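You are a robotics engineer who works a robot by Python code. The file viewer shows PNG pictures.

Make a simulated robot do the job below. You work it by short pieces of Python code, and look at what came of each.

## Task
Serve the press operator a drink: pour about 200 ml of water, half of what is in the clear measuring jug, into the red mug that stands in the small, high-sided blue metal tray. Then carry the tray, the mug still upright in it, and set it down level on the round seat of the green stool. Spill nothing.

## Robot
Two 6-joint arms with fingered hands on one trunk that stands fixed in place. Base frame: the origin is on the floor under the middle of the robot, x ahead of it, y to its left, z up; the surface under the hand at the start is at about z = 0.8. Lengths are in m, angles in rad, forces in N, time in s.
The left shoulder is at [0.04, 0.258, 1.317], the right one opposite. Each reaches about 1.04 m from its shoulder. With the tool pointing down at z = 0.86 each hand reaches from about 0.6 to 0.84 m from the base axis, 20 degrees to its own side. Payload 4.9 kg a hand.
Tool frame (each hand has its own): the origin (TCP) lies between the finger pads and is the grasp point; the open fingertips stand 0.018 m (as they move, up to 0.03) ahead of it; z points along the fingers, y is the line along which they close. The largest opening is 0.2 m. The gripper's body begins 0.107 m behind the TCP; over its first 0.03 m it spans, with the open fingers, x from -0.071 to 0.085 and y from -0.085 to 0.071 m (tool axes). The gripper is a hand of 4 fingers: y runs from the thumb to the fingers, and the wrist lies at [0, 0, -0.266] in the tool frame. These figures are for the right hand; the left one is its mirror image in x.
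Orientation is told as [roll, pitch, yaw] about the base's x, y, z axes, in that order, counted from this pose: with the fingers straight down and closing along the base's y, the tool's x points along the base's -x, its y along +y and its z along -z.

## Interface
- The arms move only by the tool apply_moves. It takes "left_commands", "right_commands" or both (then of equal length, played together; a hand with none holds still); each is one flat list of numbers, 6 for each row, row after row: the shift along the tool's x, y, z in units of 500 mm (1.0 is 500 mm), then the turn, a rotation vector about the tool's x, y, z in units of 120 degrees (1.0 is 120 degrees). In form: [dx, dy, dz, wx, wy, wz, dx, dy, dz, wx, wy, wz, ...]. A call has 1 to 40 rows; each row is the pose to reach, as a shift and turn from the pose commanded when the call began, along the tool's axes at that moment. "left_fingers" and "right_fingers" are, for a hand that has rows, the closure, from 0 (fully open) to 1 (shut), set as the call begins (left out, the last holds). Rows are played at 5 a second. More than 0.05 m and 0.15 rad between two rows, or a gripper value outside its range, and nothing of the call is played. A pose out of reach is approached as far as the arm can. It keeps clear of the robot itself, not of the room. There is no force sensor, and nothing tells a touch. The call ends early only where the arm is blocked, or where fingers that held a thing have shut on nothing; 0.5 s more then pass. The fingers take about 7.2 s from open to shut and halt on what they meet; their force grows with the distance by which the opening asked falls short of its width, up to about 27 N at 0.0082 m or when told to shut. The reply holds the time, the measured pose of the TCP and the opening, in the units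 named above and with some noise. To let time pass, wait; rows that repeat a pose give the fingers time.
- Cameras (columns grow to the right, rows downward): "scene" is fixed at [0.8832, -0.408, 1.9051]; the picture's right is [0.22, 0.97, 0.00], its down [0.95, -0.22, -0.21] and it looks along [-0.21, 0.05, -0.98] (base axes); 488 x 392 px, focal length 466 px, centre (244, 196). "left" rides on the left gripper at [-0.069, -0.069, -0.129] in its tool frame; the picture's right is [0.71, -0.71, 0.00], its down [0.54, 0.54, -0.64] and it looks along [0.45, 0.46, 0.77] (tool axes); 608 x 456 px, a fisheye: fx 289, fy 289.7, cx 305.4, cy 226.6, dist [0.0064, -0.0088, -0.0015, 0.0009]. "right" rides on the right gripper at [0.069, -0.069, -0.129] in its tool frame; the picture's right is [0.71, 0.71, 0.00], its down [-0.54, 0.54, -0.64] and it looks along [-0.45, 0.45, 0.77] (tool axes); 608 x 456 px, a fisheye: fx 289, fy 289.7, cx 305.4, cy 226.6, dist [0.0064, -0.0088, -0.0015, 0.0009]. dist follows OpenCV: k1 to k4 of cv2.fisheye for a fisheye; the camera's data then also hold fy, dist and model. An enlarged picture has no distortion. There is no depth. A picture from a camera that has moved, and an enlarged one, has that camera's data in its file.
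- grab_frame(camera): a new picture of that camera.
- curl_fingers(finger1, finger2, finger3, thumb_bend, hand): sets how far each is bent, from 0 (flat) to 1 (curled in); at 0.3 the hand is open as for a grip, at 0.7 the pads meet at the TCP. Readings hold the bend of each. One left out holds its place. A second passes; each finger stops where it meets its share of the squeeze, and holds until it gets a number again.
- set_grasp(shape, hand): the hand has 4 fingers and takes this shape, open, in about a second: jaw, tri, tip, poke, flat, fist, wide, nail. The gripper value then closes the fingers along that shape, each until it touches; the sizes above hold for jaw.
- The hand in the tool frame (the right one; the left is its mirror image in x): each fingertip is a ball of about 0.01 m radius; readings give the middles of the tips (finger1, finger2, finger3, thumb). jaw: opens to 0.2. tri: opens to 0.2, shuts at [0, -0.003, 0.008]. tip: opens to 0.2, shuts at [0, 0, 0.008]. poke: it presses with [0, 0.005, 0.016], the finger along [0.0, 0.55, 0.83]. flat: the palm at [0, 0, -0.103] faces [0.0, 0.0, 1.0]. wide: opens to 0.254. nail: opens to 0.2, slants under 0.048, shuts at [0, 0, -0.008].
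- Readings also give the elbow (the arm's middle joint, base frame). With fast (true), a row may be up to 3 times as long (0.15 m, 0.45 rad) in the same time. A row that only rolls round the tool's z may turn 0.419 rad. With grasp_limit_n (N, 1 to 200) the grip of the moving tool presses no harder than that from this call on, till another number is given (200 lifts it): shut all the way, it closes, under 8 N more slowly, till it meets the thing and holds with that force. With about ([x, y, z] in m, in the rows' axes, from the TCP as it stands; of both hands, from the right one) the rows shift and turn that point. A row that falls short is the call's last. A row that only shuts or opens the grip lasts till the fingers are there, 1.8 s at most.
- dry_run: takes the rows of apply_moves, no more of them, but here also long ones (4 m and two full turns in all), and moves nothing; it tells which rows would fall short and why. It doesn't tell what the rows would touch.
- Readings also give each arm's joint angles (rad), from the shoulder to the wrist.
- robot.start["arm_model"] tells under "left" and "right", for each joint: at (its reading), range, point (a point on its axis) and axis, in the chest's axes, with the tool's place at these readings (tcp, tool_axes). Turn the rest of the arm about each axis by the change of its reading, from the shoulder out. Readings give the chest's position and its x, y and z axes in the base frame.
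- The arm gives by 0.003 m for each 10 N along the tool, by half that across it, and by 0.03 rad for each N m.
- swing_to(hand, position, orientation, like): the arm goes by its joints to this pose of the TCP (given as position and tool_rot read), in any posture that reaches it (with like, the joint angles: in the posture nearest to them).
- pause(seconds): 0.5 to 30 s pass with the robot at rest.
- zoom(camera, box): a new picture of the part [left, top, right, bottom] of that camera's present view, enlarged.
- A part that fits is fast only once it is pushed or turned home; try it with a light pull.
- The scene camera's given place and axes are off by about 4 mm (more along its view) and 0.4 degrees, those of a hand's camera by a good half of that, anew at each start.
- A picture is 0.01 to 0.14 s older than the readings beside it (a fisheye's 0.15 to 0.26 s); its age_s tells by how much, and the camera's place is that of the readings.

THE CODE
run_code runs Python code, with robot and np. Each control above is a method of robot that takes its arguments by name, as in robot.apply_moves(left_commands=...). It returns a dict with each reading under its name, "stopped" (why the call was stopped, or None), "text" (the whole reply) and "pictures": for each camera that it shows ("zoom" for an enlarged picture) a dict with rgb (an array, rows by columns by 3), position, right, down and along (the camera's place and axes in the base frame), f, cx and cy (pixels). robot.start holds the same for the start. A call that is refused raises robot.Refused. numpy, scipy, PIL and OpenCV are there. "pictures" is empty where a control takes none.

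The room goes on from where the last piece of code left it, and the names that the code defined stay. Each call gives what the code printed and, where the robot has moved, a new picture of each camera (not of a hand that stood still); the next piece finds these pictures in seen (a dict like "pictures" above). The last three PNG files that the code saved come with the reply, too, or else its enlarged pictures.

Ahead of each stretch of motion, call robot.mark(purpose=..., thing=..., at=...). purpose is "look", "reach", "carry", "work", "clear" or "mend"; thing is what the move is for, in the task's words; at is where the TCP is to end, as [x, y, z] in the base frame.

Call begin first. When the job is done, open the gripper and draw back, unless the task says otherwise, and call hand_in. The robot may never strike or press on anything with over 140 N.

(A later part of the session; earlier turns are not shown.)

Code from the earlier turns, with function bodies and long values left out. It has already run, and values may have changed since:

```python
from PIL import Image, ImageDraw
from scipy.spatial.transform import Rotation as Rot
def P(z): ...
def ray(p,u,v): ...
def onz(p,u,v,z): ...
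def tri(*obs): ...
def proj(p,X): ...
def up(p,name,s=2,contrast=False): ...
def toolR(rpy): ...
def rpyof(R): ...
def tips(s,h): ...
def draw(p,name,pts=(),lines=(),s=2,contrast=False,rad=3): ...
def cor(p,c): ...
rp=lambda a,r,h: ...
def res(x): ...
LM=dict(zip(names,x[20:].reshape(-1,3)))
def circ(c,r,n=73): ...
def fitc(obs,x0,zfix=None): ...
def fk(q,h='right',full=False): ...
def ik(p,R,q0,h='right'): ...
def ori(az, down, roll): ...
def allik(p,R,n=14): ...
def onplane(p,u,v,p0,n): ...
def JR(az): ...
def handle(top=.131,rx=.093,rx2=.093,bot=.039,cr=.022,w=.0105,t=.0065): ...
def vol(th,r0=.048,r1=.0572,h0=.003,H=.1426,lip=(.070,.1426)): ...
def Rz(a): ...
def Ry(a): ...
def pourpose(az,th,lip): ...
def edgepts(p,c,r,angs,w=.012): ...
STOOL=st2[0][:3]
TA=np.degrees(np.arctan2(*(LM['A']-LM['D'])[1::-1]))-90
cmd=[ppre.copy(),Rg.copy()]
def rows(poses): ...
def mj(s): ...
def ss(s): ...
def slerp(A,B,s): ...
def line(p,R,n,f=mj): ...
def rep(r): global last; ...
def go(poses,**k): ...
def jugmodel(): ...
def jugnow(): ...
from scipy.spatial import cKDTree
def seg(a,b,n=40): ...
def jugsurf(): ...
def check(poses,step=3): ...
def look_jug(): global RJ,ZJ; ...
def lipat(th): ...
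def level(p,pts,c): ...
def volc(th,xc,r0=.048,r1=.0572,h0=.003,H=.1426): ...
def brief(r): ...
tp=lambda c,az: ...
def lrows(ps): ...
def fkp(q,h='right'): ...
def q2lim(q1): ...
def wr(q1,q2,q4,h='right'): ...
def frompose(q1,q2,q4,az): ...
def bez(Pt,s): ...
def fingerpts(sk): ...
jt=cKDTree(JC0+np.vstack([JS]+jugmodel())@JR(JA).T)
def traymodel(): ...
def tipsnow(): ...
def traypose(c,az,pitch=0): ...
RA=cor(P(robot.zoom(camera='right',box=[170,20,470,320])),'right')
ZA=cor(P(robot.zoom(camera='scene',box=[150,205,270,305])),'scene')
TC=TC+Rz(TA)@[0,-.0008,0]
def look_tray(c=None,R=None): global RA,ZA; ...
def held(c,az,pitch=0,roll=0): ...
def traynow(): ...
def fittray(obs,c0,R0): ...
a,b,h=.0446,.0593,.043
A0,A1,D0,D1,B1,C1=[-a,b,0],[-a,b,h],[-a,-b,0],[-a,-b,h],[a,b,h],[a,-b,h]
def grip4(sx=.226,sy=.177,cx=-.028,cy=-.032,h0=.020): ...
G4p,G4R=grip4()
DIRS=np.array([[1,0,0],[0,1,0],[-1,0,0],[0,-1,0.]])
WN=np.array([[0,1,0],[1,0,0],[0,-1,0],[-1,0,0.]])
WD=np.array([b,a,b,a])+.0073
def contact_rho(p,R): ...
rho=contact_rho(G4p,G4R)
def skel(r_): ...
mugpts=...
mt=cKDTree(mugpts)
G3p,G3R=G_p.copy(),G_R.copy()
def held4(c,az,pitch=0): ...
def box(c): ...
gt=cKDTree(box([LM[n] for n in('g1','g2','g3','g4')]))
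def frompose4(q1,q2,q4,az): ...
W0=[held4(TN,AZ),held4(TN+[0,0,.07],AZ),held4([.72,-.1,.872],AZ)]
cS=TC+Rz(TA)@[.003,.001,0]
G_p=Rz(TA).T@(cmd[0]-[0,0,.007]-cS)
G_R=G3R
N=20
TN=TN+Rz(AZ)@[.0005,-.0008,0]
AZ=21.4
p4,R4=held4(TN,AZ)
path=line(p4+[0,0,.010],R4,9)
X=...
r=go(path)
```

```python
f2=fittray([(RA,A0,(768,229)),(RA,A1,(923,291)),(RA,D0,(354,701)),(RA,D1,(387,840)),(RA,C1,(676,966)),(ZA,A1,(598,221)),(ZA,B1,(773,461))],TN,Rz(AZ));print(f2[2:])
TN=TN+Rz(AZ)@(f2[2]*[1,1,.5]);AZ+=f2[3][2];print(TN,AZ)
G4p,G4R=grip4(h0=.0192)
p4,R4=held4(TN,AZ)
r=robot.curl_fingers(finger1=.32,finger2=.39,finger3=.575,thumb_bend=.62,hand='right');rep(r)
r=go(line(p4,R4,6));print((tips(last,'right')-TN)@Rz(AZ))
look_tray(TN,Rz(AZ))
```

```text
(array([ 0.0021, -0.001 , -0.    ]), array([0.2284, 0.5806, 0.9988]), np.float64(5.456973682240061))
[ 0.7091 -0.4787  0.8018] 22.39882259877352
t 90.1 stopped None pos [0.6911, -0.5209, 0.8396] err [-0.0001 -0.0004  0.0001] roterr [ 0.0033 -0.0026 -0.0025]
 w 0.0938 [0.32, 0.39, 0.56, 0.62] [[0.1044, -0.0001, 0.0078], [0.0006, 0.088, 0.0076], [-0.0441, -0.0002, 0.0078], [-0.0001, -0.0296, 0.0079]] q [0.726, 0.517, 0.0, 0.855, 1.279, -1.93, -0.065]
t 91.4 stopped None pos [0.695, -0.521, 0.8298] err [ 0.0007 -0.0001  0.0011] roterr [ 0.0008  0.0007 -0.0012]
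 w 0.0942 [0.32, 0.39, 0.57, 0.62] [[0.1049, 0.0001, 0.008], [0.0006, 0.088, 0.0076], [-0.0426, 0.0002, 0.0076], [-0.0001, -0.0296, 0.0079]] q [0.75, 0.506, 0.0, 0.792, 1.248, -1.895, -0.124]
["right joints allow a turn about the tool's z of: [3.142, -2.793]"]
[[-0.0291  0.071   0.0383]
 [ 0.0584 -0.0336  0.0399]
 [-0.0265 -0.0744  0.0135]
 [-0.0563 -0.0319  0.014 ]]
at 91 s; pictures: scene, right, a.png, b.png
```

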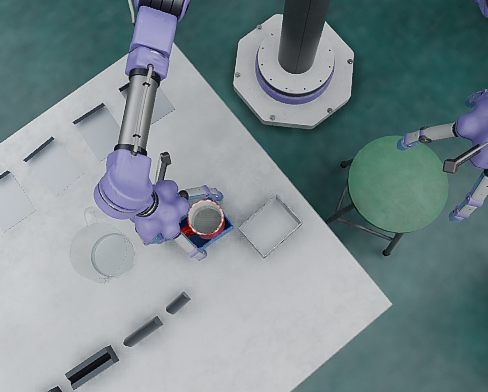

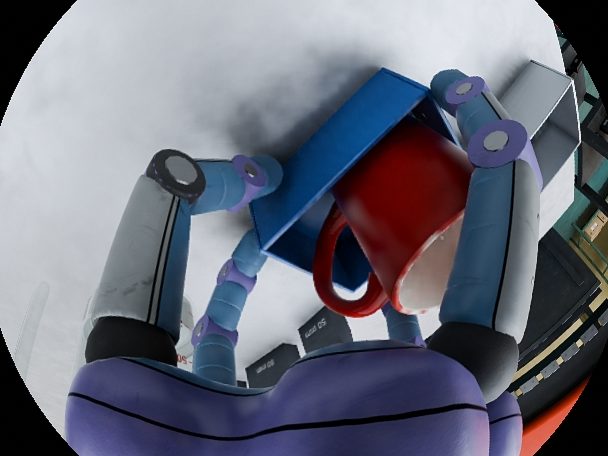

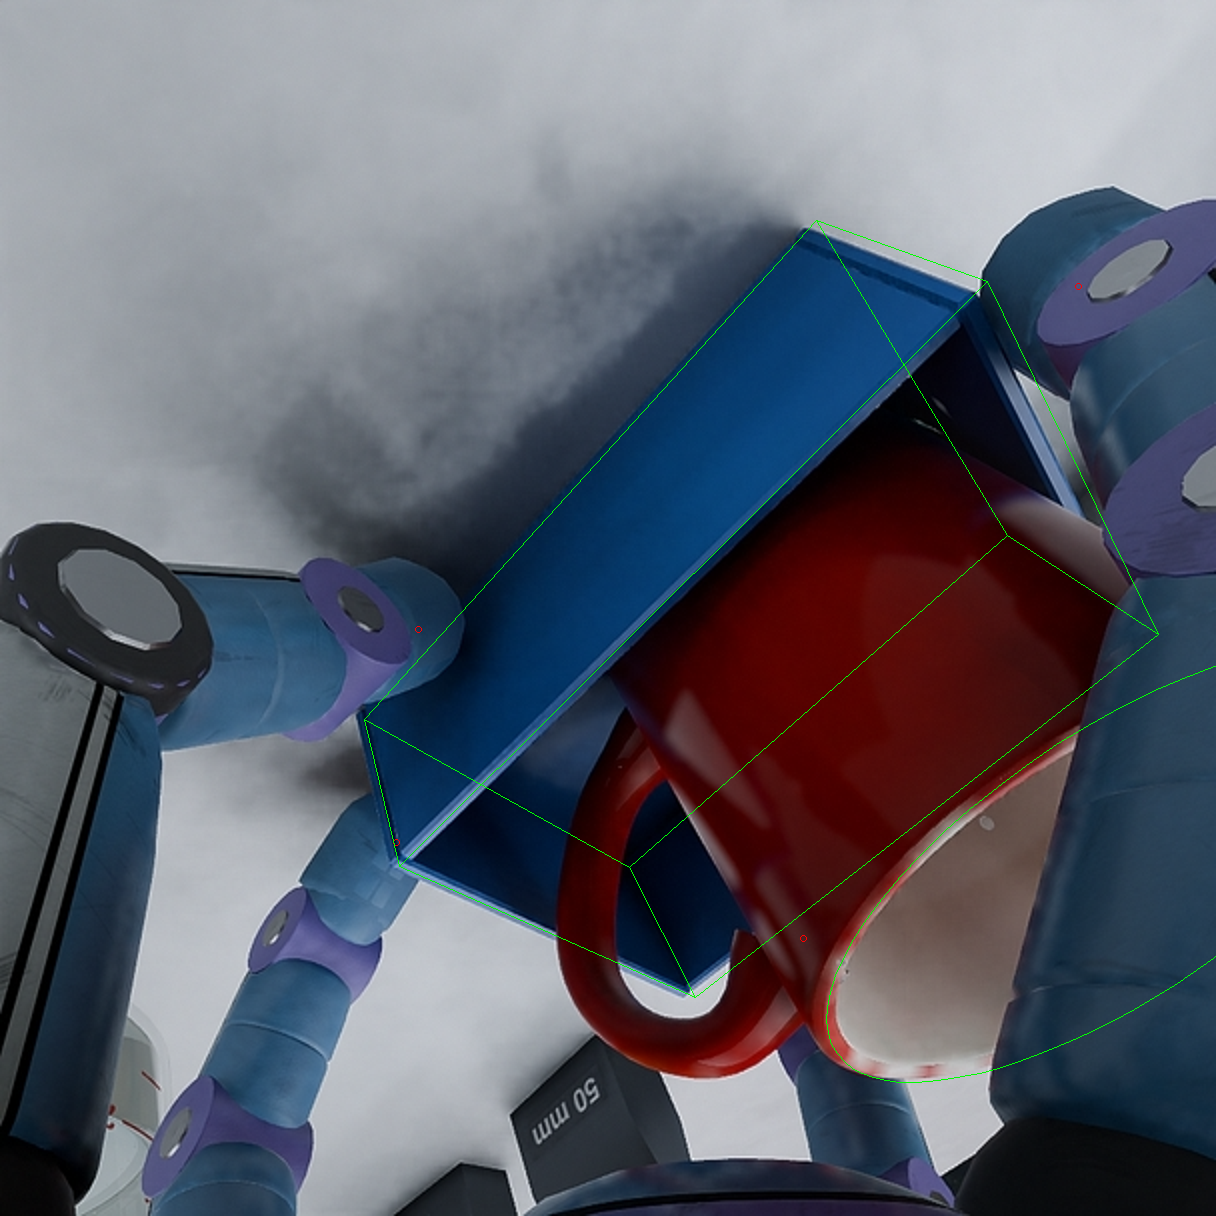

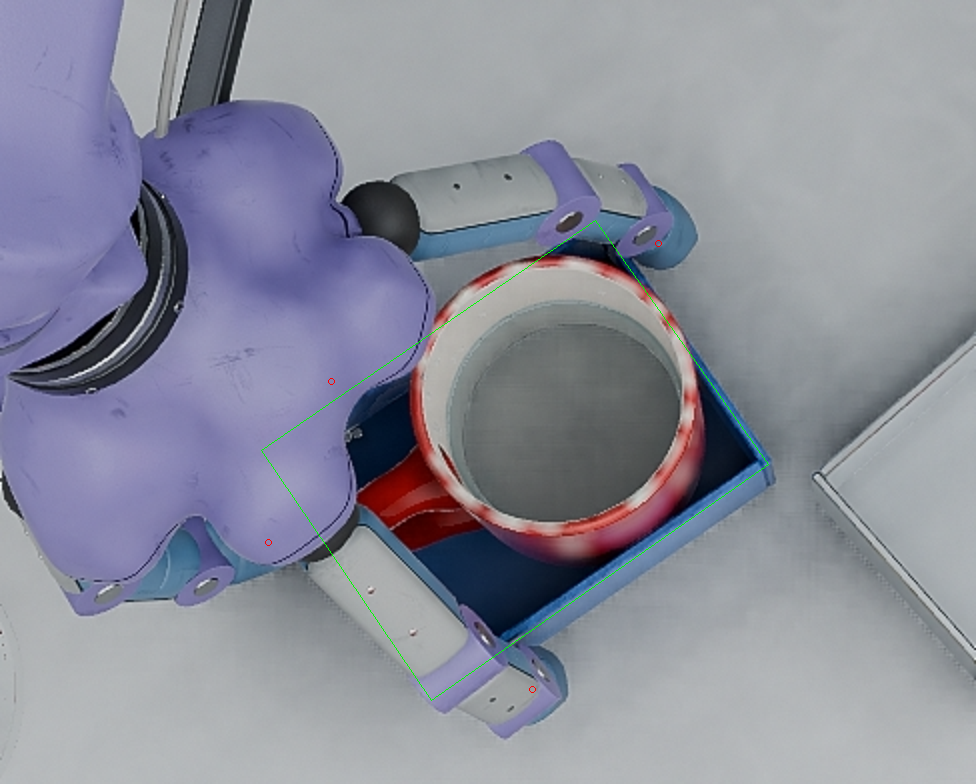

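```python
r=robot.curl_fingers(finger1=.46,finger2=.55,finger3=.69,thumb_bend=.70,hand='right');rep(r);print((tips(last,'right')-TN)@Rz(AZ))
G_p,G_R=G4p.copy(),G4R.copy()
RA0=cor(P(robot.zoom(camera='right',box=[170,40,470,340])),'right');draw(RA0,'0.png',lines=[TN+h_@Rz(AZ).T for h_ in traymodel()])
robot.mark(purpose='carry',thing='blue metal tray with the mug',at=held([.575,.014,.453],18)[0].tolist())
r=go([tuple(cmd)]*3+line(p4+[0,0,.010],R4,6))
look_tray(*traynow())
```

```text
t 92.6 stopped None pos [0.6934, -0.5223, 0.8315] err [-0.0009 -0.0014  0.0028] roterr [-0.0155  0.0033 -0.0057]
 w 0.0878 [0.34, 0.4, 0.57, 0.7] [[0.0997, 0.0008, 0.0088], [0.0001, 0.0856, 0.0099], [-0.037, 0.0008, 0.0142], [0.0001, -0.0227, 0.0151]] q [0.749, 0.503, 0.0, 0.806, 1.232, -1.906, -0.108]
[[-0.0296  0.0655  0.0371]
 [ 0.0547 -0.0345  0.038 ]
 [-0.0269 -0.0687  0.0104]
 [-0.0501 -0.0314  0.0104]]
t 94.7 stopped None pos [0.6936, -0.5205, 0.8374] err [-0.0007  0.0004 -0.0013] roterr [-0.0098  0.0025 -0.0012]
 w 0.0848 [0.34, 0.38, 0.56, 0.7] [[0.0992, 0.0025, 0.0091], [0.0013, 0.0897, 0.0076], [-0.038, 0.0025, 0.0172], [-0.0001, -0.0134, 0.0109]] q [0.747, 0.506, 0.0, 0.82, 1.248, -1.922, -0.096]
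["right joints allow a turn about the tool's z of: [2.967, -2.793]"]
at 95 s; pictures: scene, right, 0.png, a.png, b.png
```

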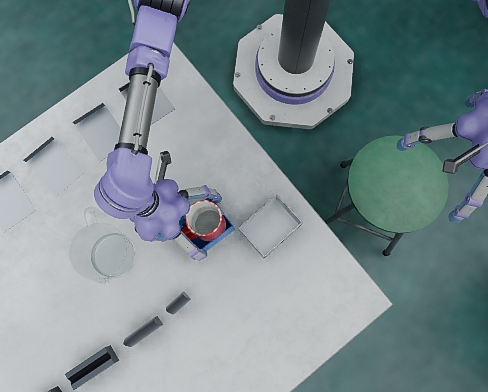

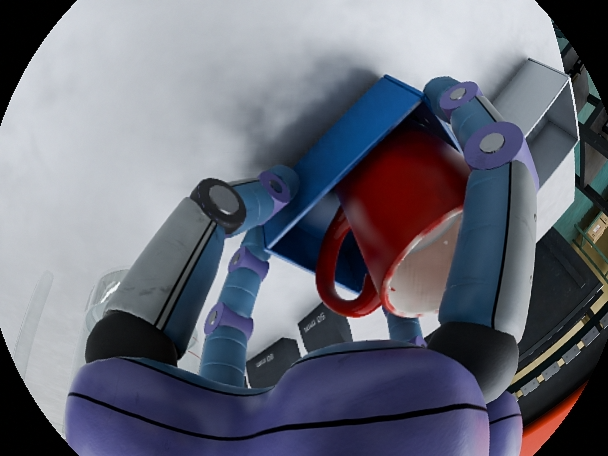

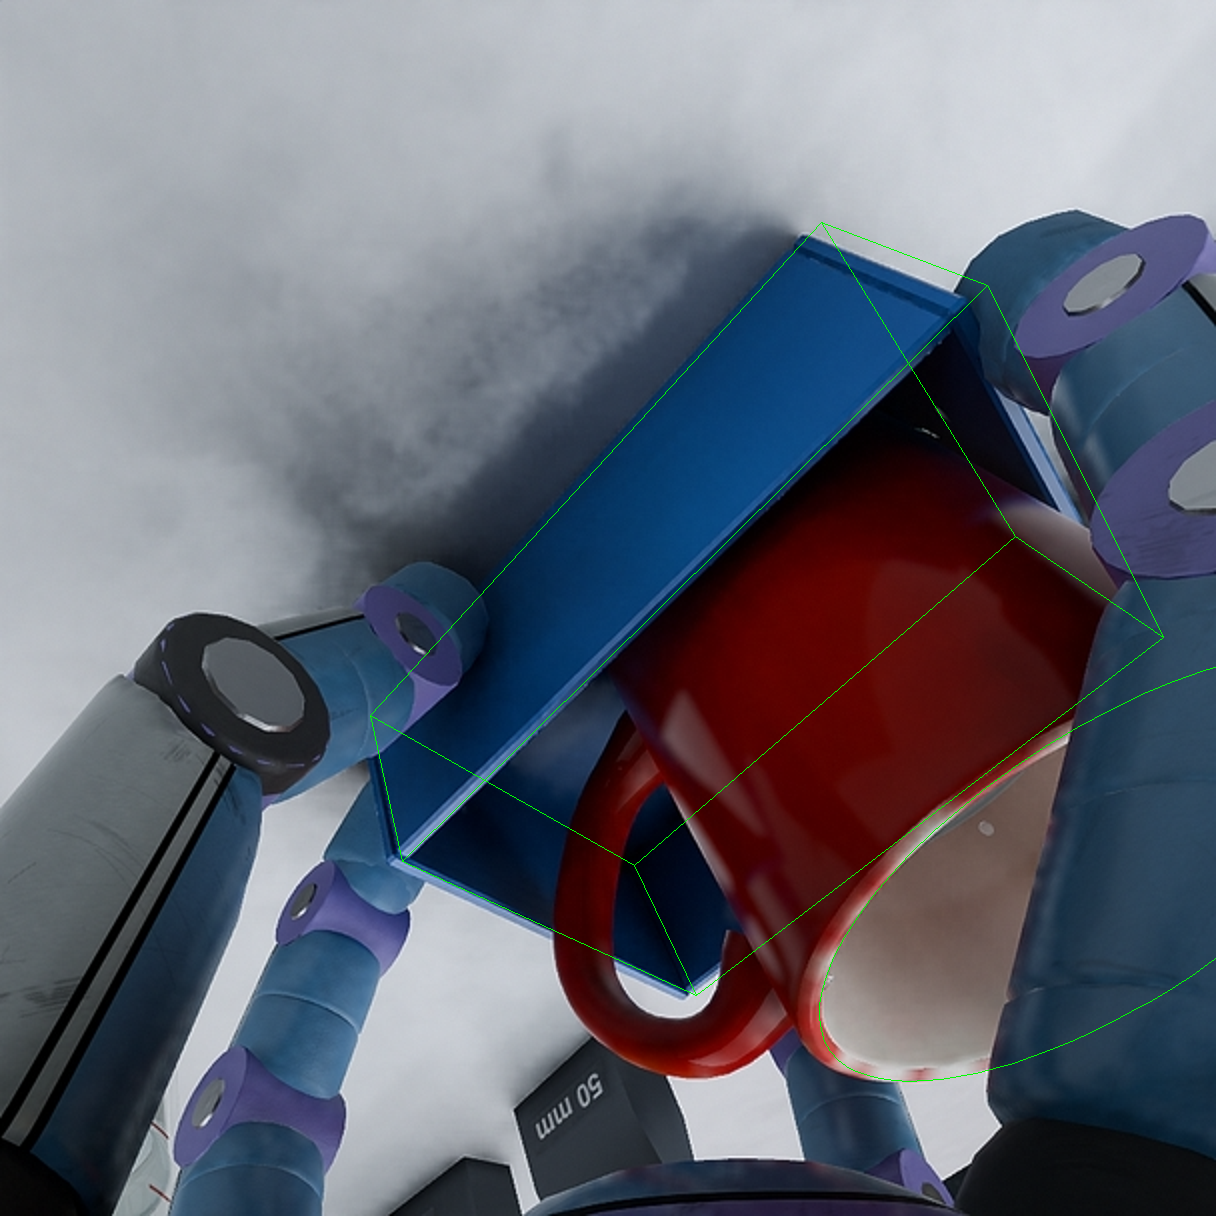

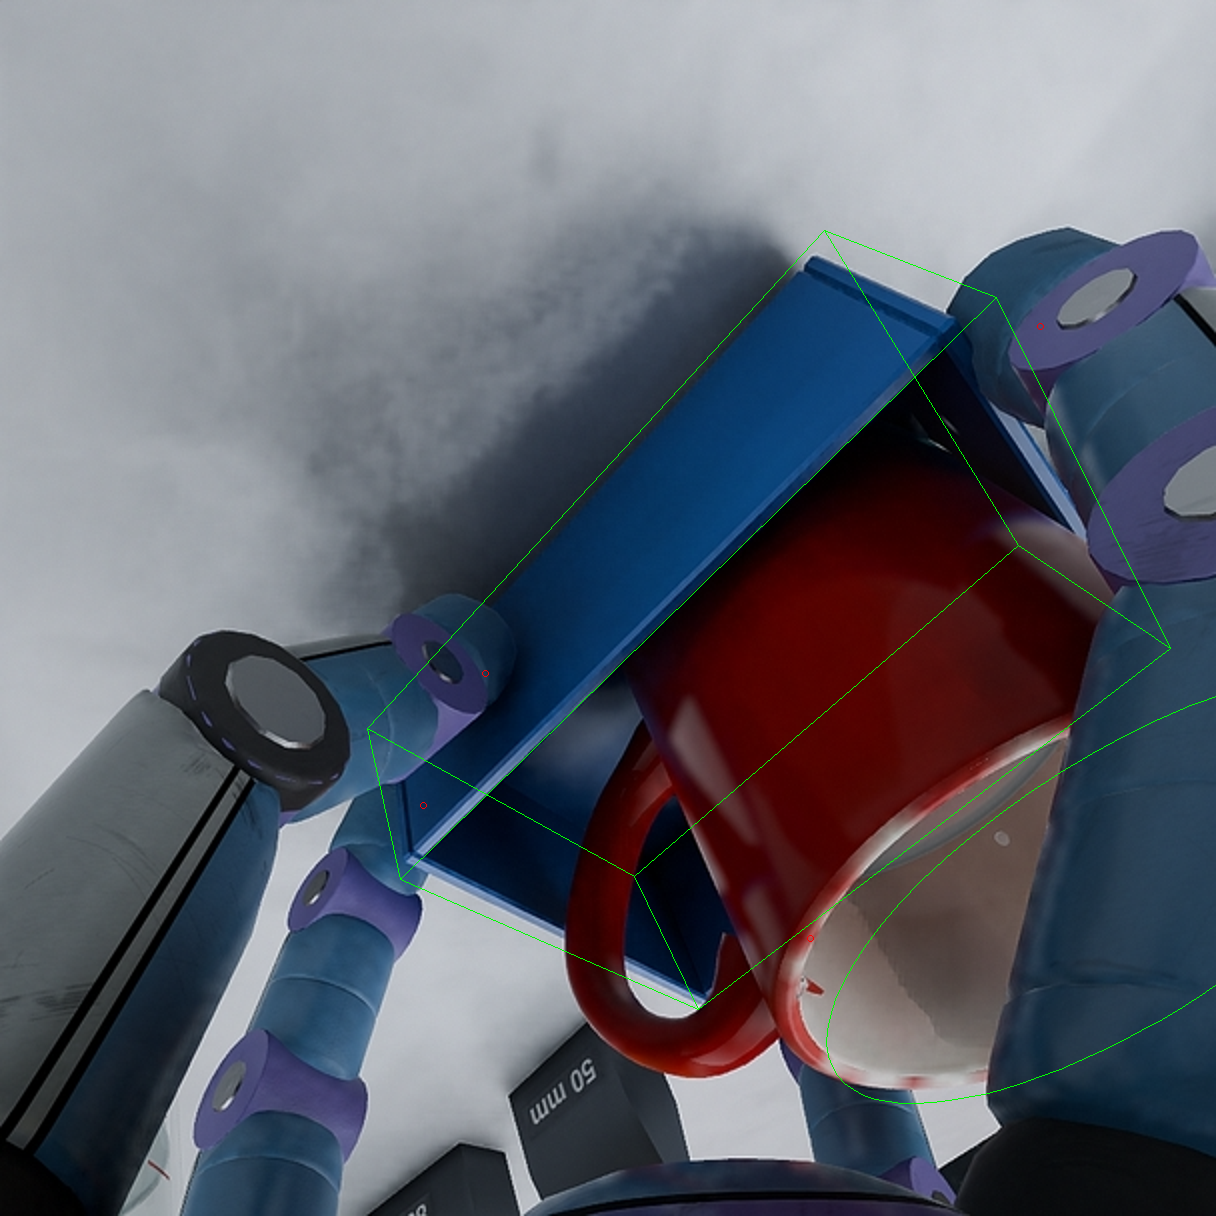

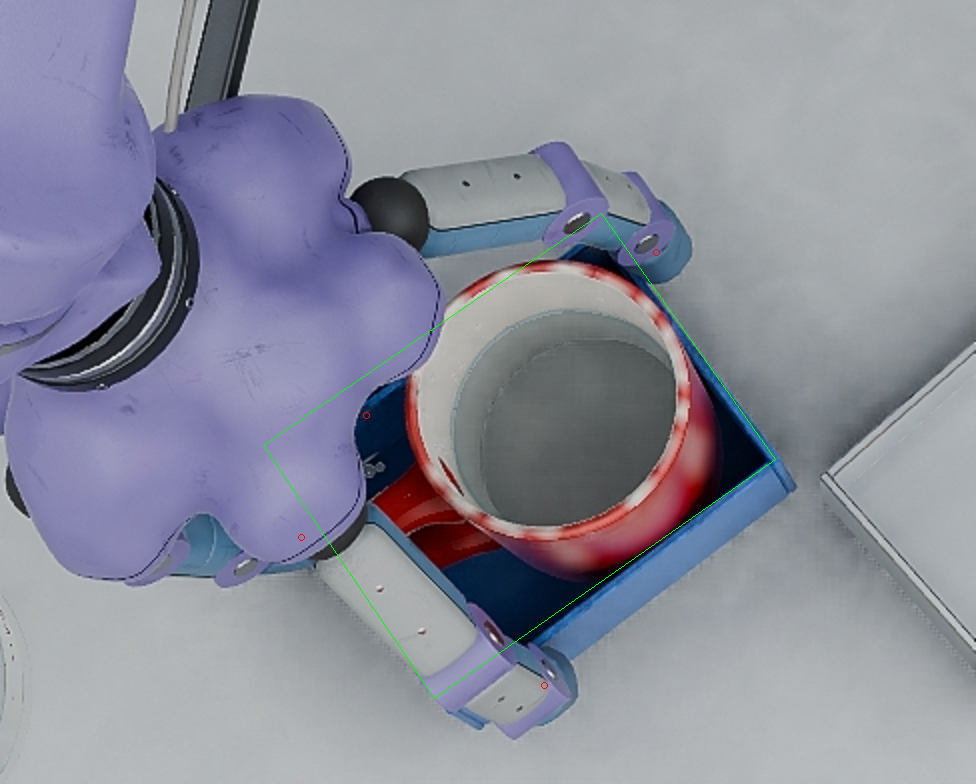

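```python
B0,C0=[a,b,0],[a,-b,0]
f3=fittray([(RA,A0,(812,255)),(RA,A1,(955,317)),(RA,D1,(405,863)),(RA,C1,(703,1005)),(ZA,B1,(778,460)),(ZA,B0,(797,488)),(ZA,C0,(481,730))],TN,Rz(AZ));print(f3[2:])
for X in (A0,D0,B0,C0): print(f3[0]+f3[1]@X)
print((tips(last,'right')-f3[0])@f3[1])
look_tray(*f3[:2])
T2=cor(P(robot.zoom(camera='right',box=[200,140,340,280])),'right');up(T2,'c.png',1)
```

```text
(array([0.0067, 0.0003, 0.006 ]), array([ 2.6202, -4.3102,  2.3007]), np.float64(4.389126032418062))
[ 0.6499 -0.4406  0.807 ]
[ 0.6996 -0.5482  0.8018]
[ 0.7308 -0.4036  0.8138]
[ 0.7805 -0.5111  0.8085]
[[-0.0287  0.0692  0.0368]
 [ 0.054  -0.0325  0.039 ]
 [-0.0322 -0.0661  0.0128]
 [-0.0475 -0.0283  0.0212]]
at 95 s; pictures: a.png, b.png, c.png
```

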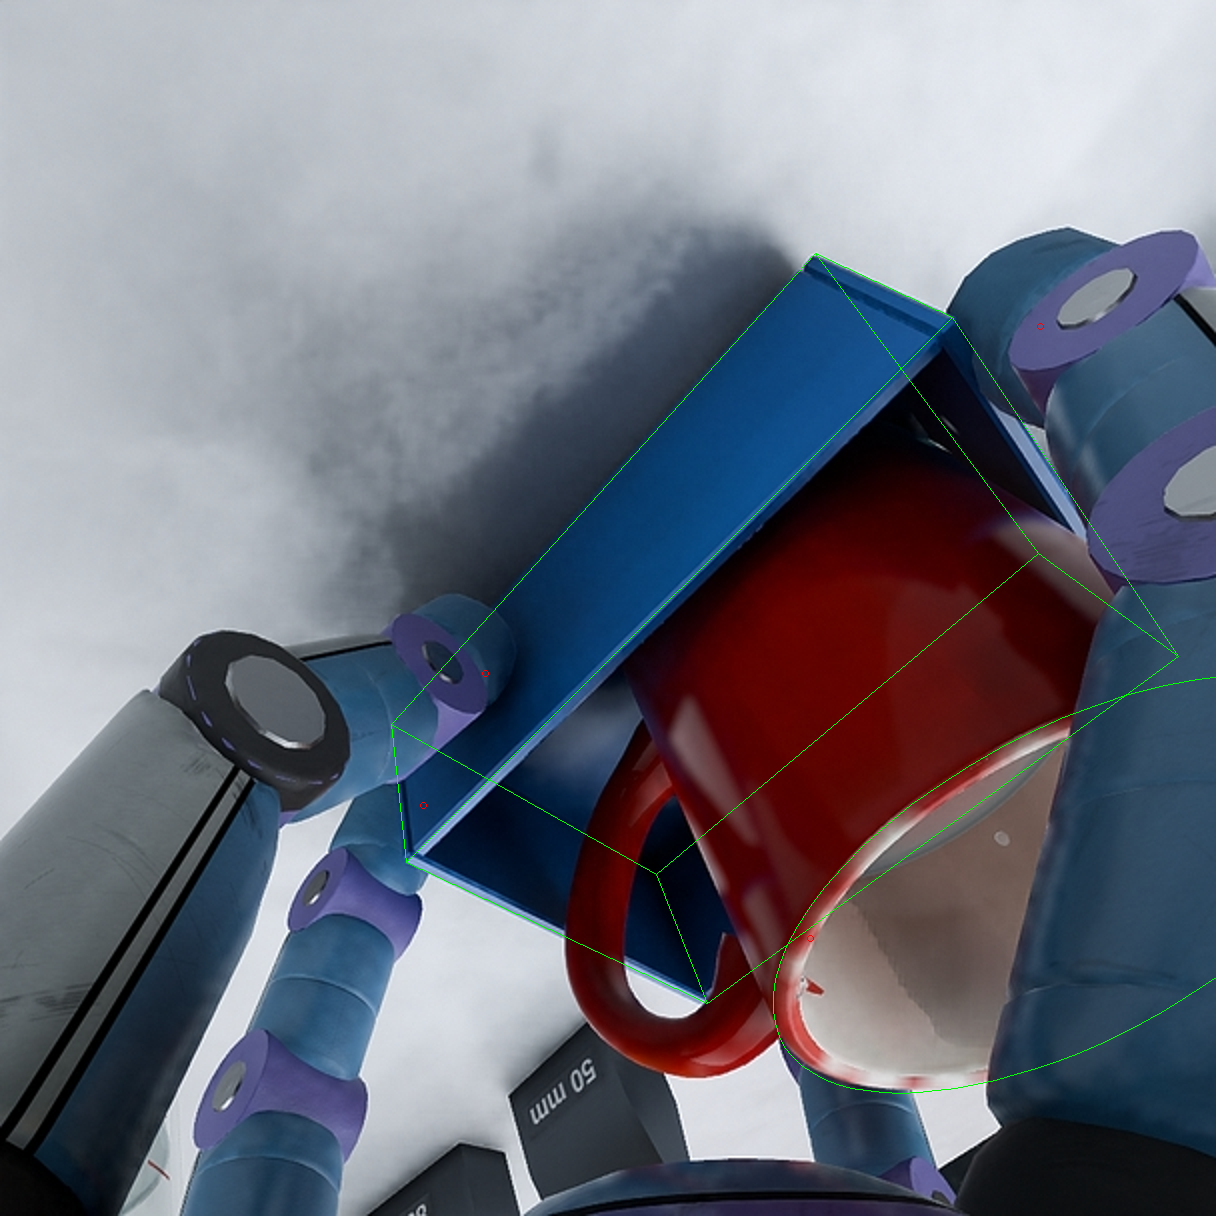

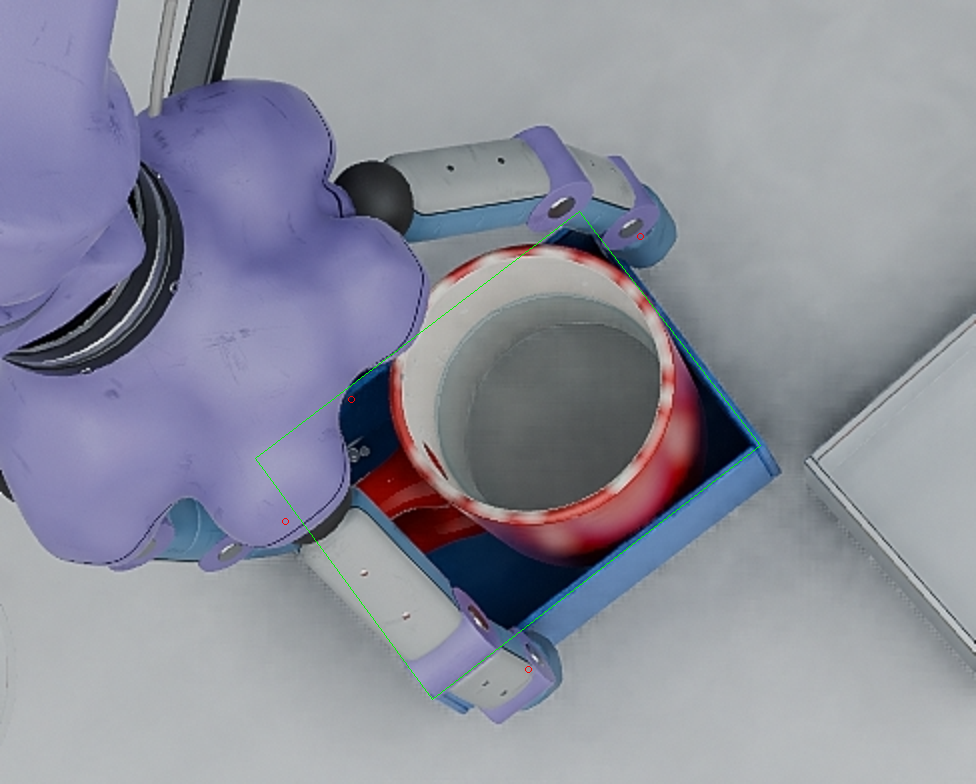

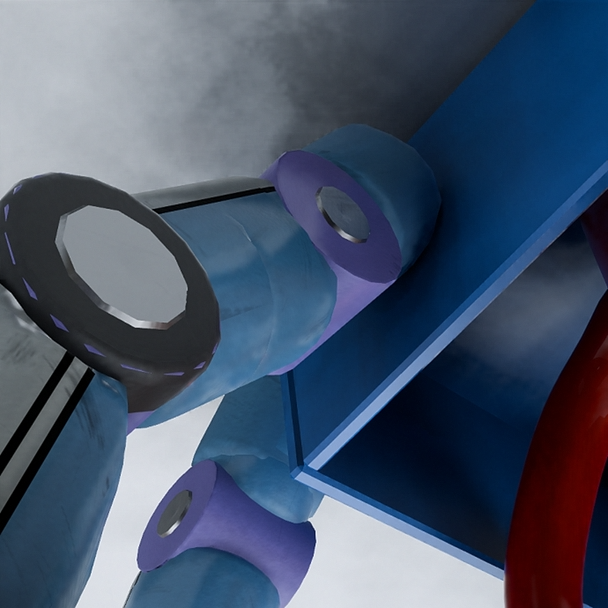

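```python
RA1=RA
r=go(line(p4+[0,0,.025],R4,7))
o=f3[0]+[0,0,.015]
look_tray(o,f3[1])
Image.fromarray(np.dstack([RA1['rgb'][:,:,1],RA['rgb'][:,:,1],RA['rgb'][:,:,1]])).resize((1216,1216),Image.BICUBIC).save('c.png')
```

```text
t 96.2 stopped None pos [0.694, -0.5221, 0.8546] err [-0.0003 -0.0012  0.0009] roterr [-0.0035  0.0031 -0.0015]
 w 0.0845 [0.35, 0.37, 0.56, 0.7] [[0.0987, 0.0032, 0.0089], [0.0011, 0.0907, 0.0077], [-0.0384, 0.0038, 0.0178], [0.0, -0.0127, 0.0101]] q [0.75, 0.517, 0.0, 0.853, 1.288, -1.97, -0.056]
["right joints allow a turn about the tool's z of: [2.967, -2.793]"]
at 96 s; pictures: scene, right, a.png, b.png, c.png
```

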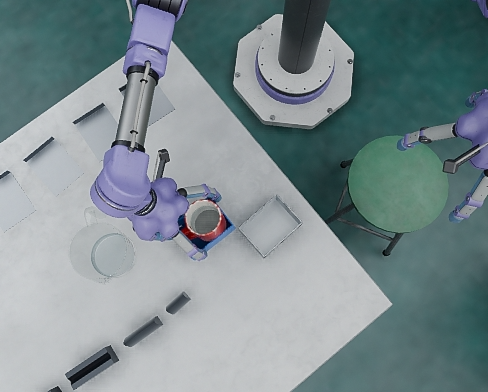

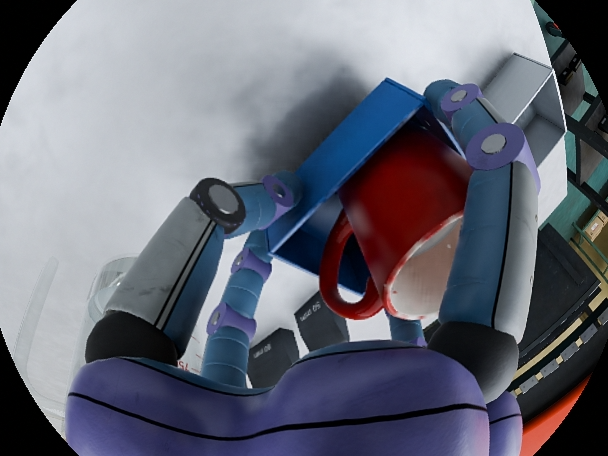

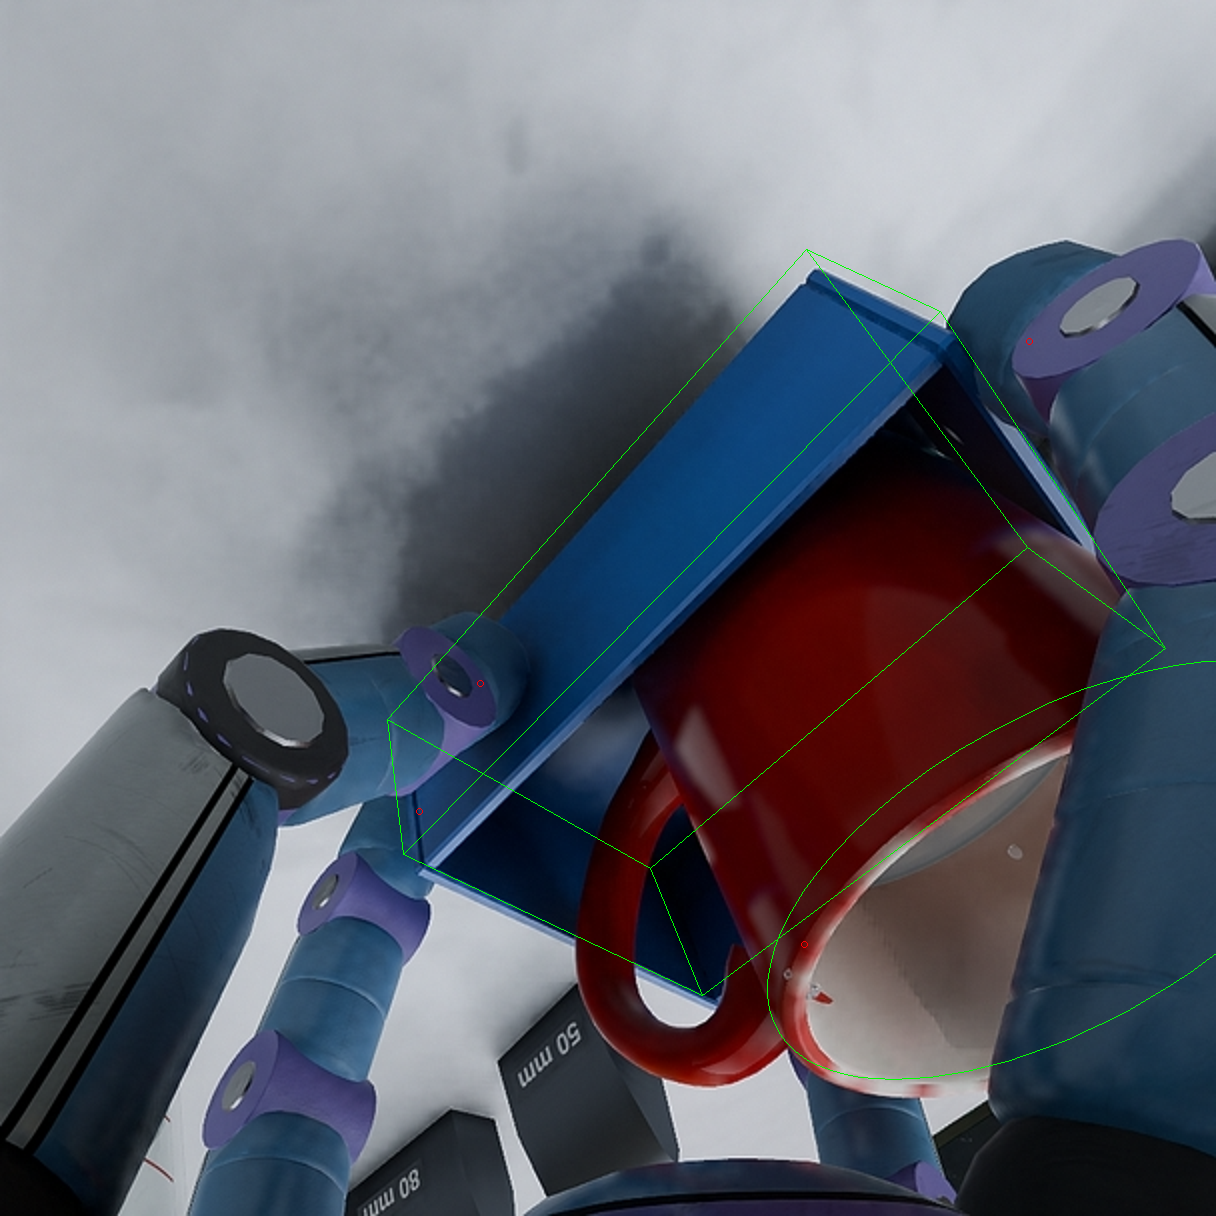

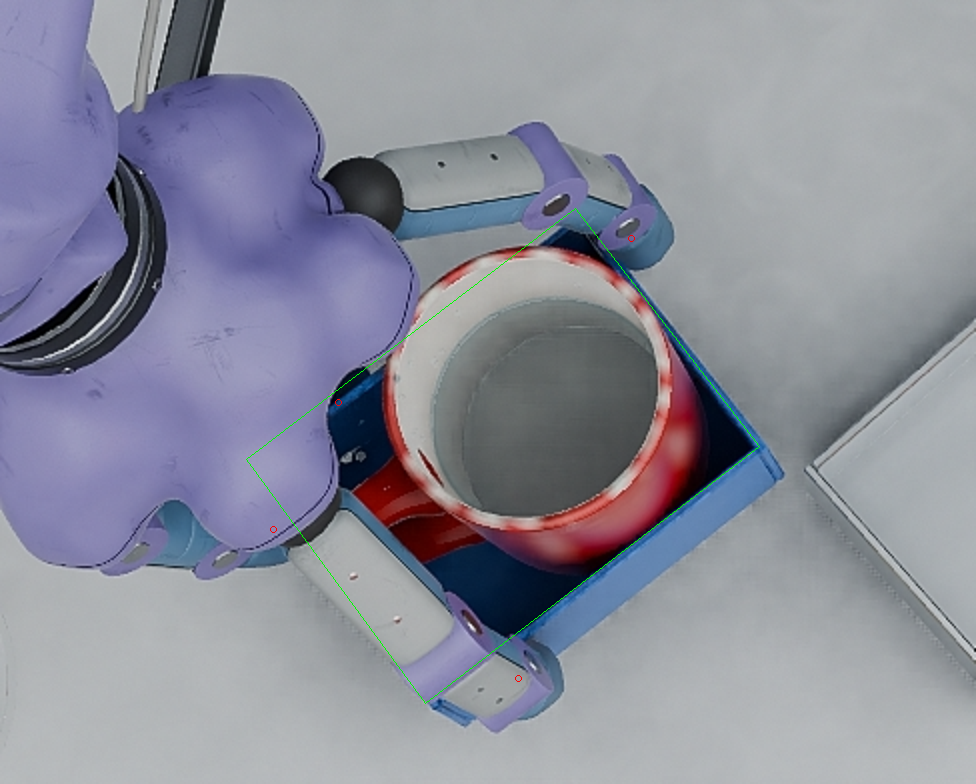

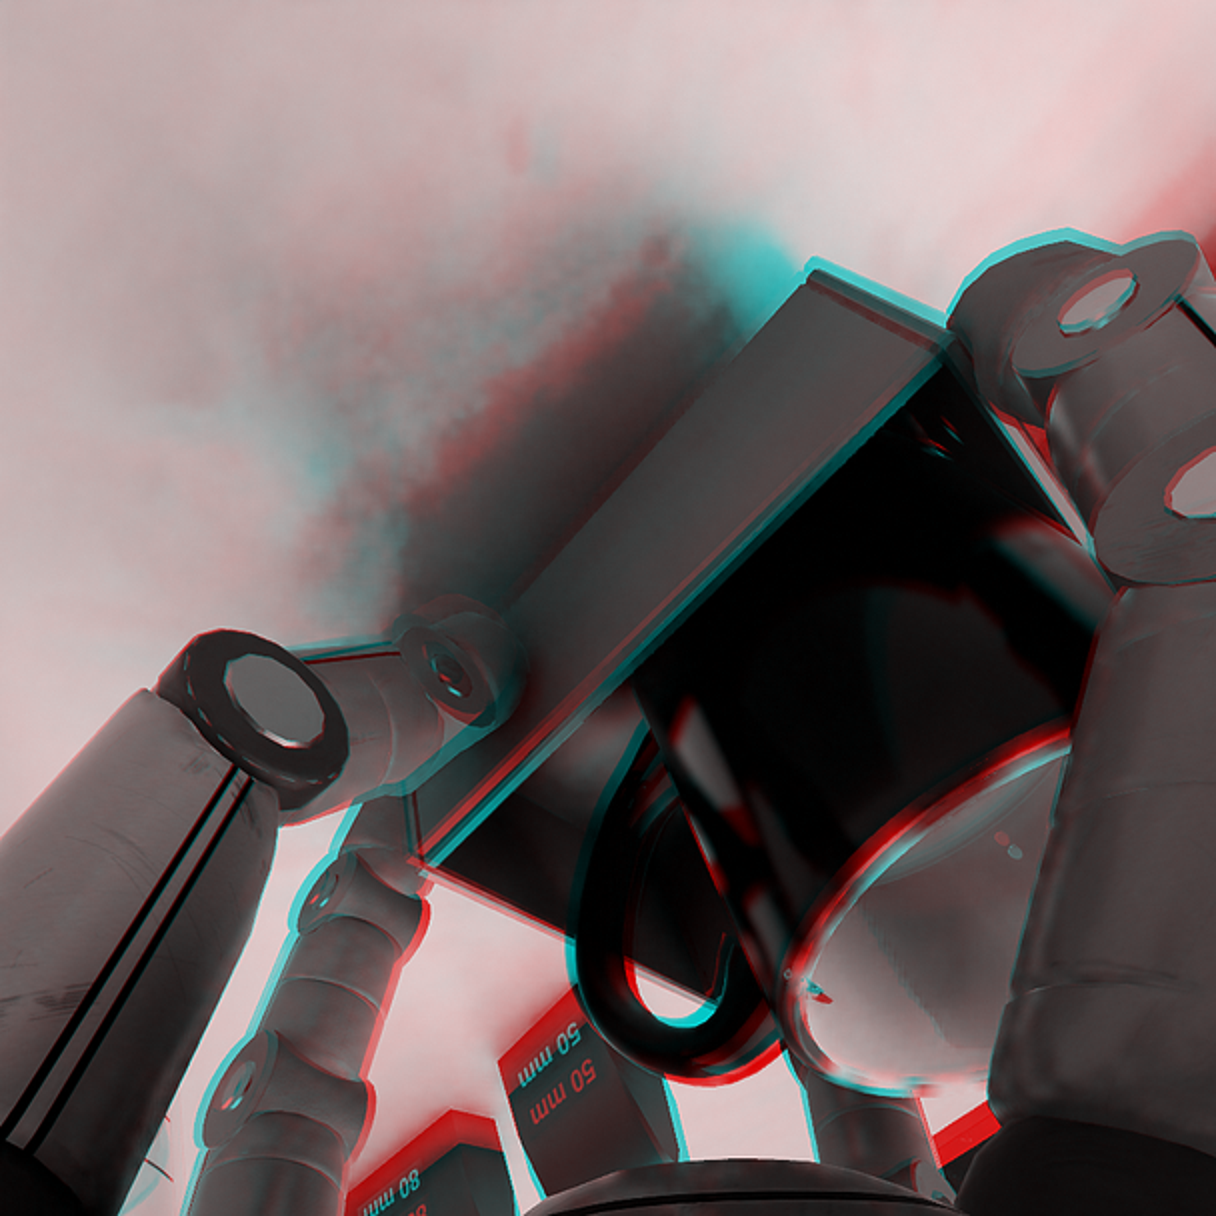

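```python
def diff(Ra,Rb,n='c.png'): Image.fromarray(np.dstack([Ra['rgb'][:,:,2],Rb['rgb'][:,:,2],Rb['rgb'][:,:,2]])).resize((1216,1216),Image.BICUBIC).save(n)
RA1=RA
r=go(line(p4+[0,0,.08],R4,7))
look_tray(f3[0]+[0,0,.07],f3[1]);diff(RA1,RA)
```

```text
t 97.9 stopped None pos [0.694, -0.5206, 0.9081] err [-0.0003  0.0003 -0.0006] roterr [ 0.0023  0.0024 -0.002 ]
 w 0.0845 [0.35, 0.37, 0.56, 0.7] [[0.0987, 0.0032, 0.0089], [0.0011, 0.0907, 0.0077], [-0.0384, 0.0038, 0.0178], [0.0, -0.0127, 0.0101]] q [0.77, 0.543, 0.0, 0.949, 1.4, -2.129, 0.082]
["right joints allow a turn about the tool's z of: [2.793, -2.967]"]
at 98 s; pictures: scene, right, a.png, b.png, c.png
```

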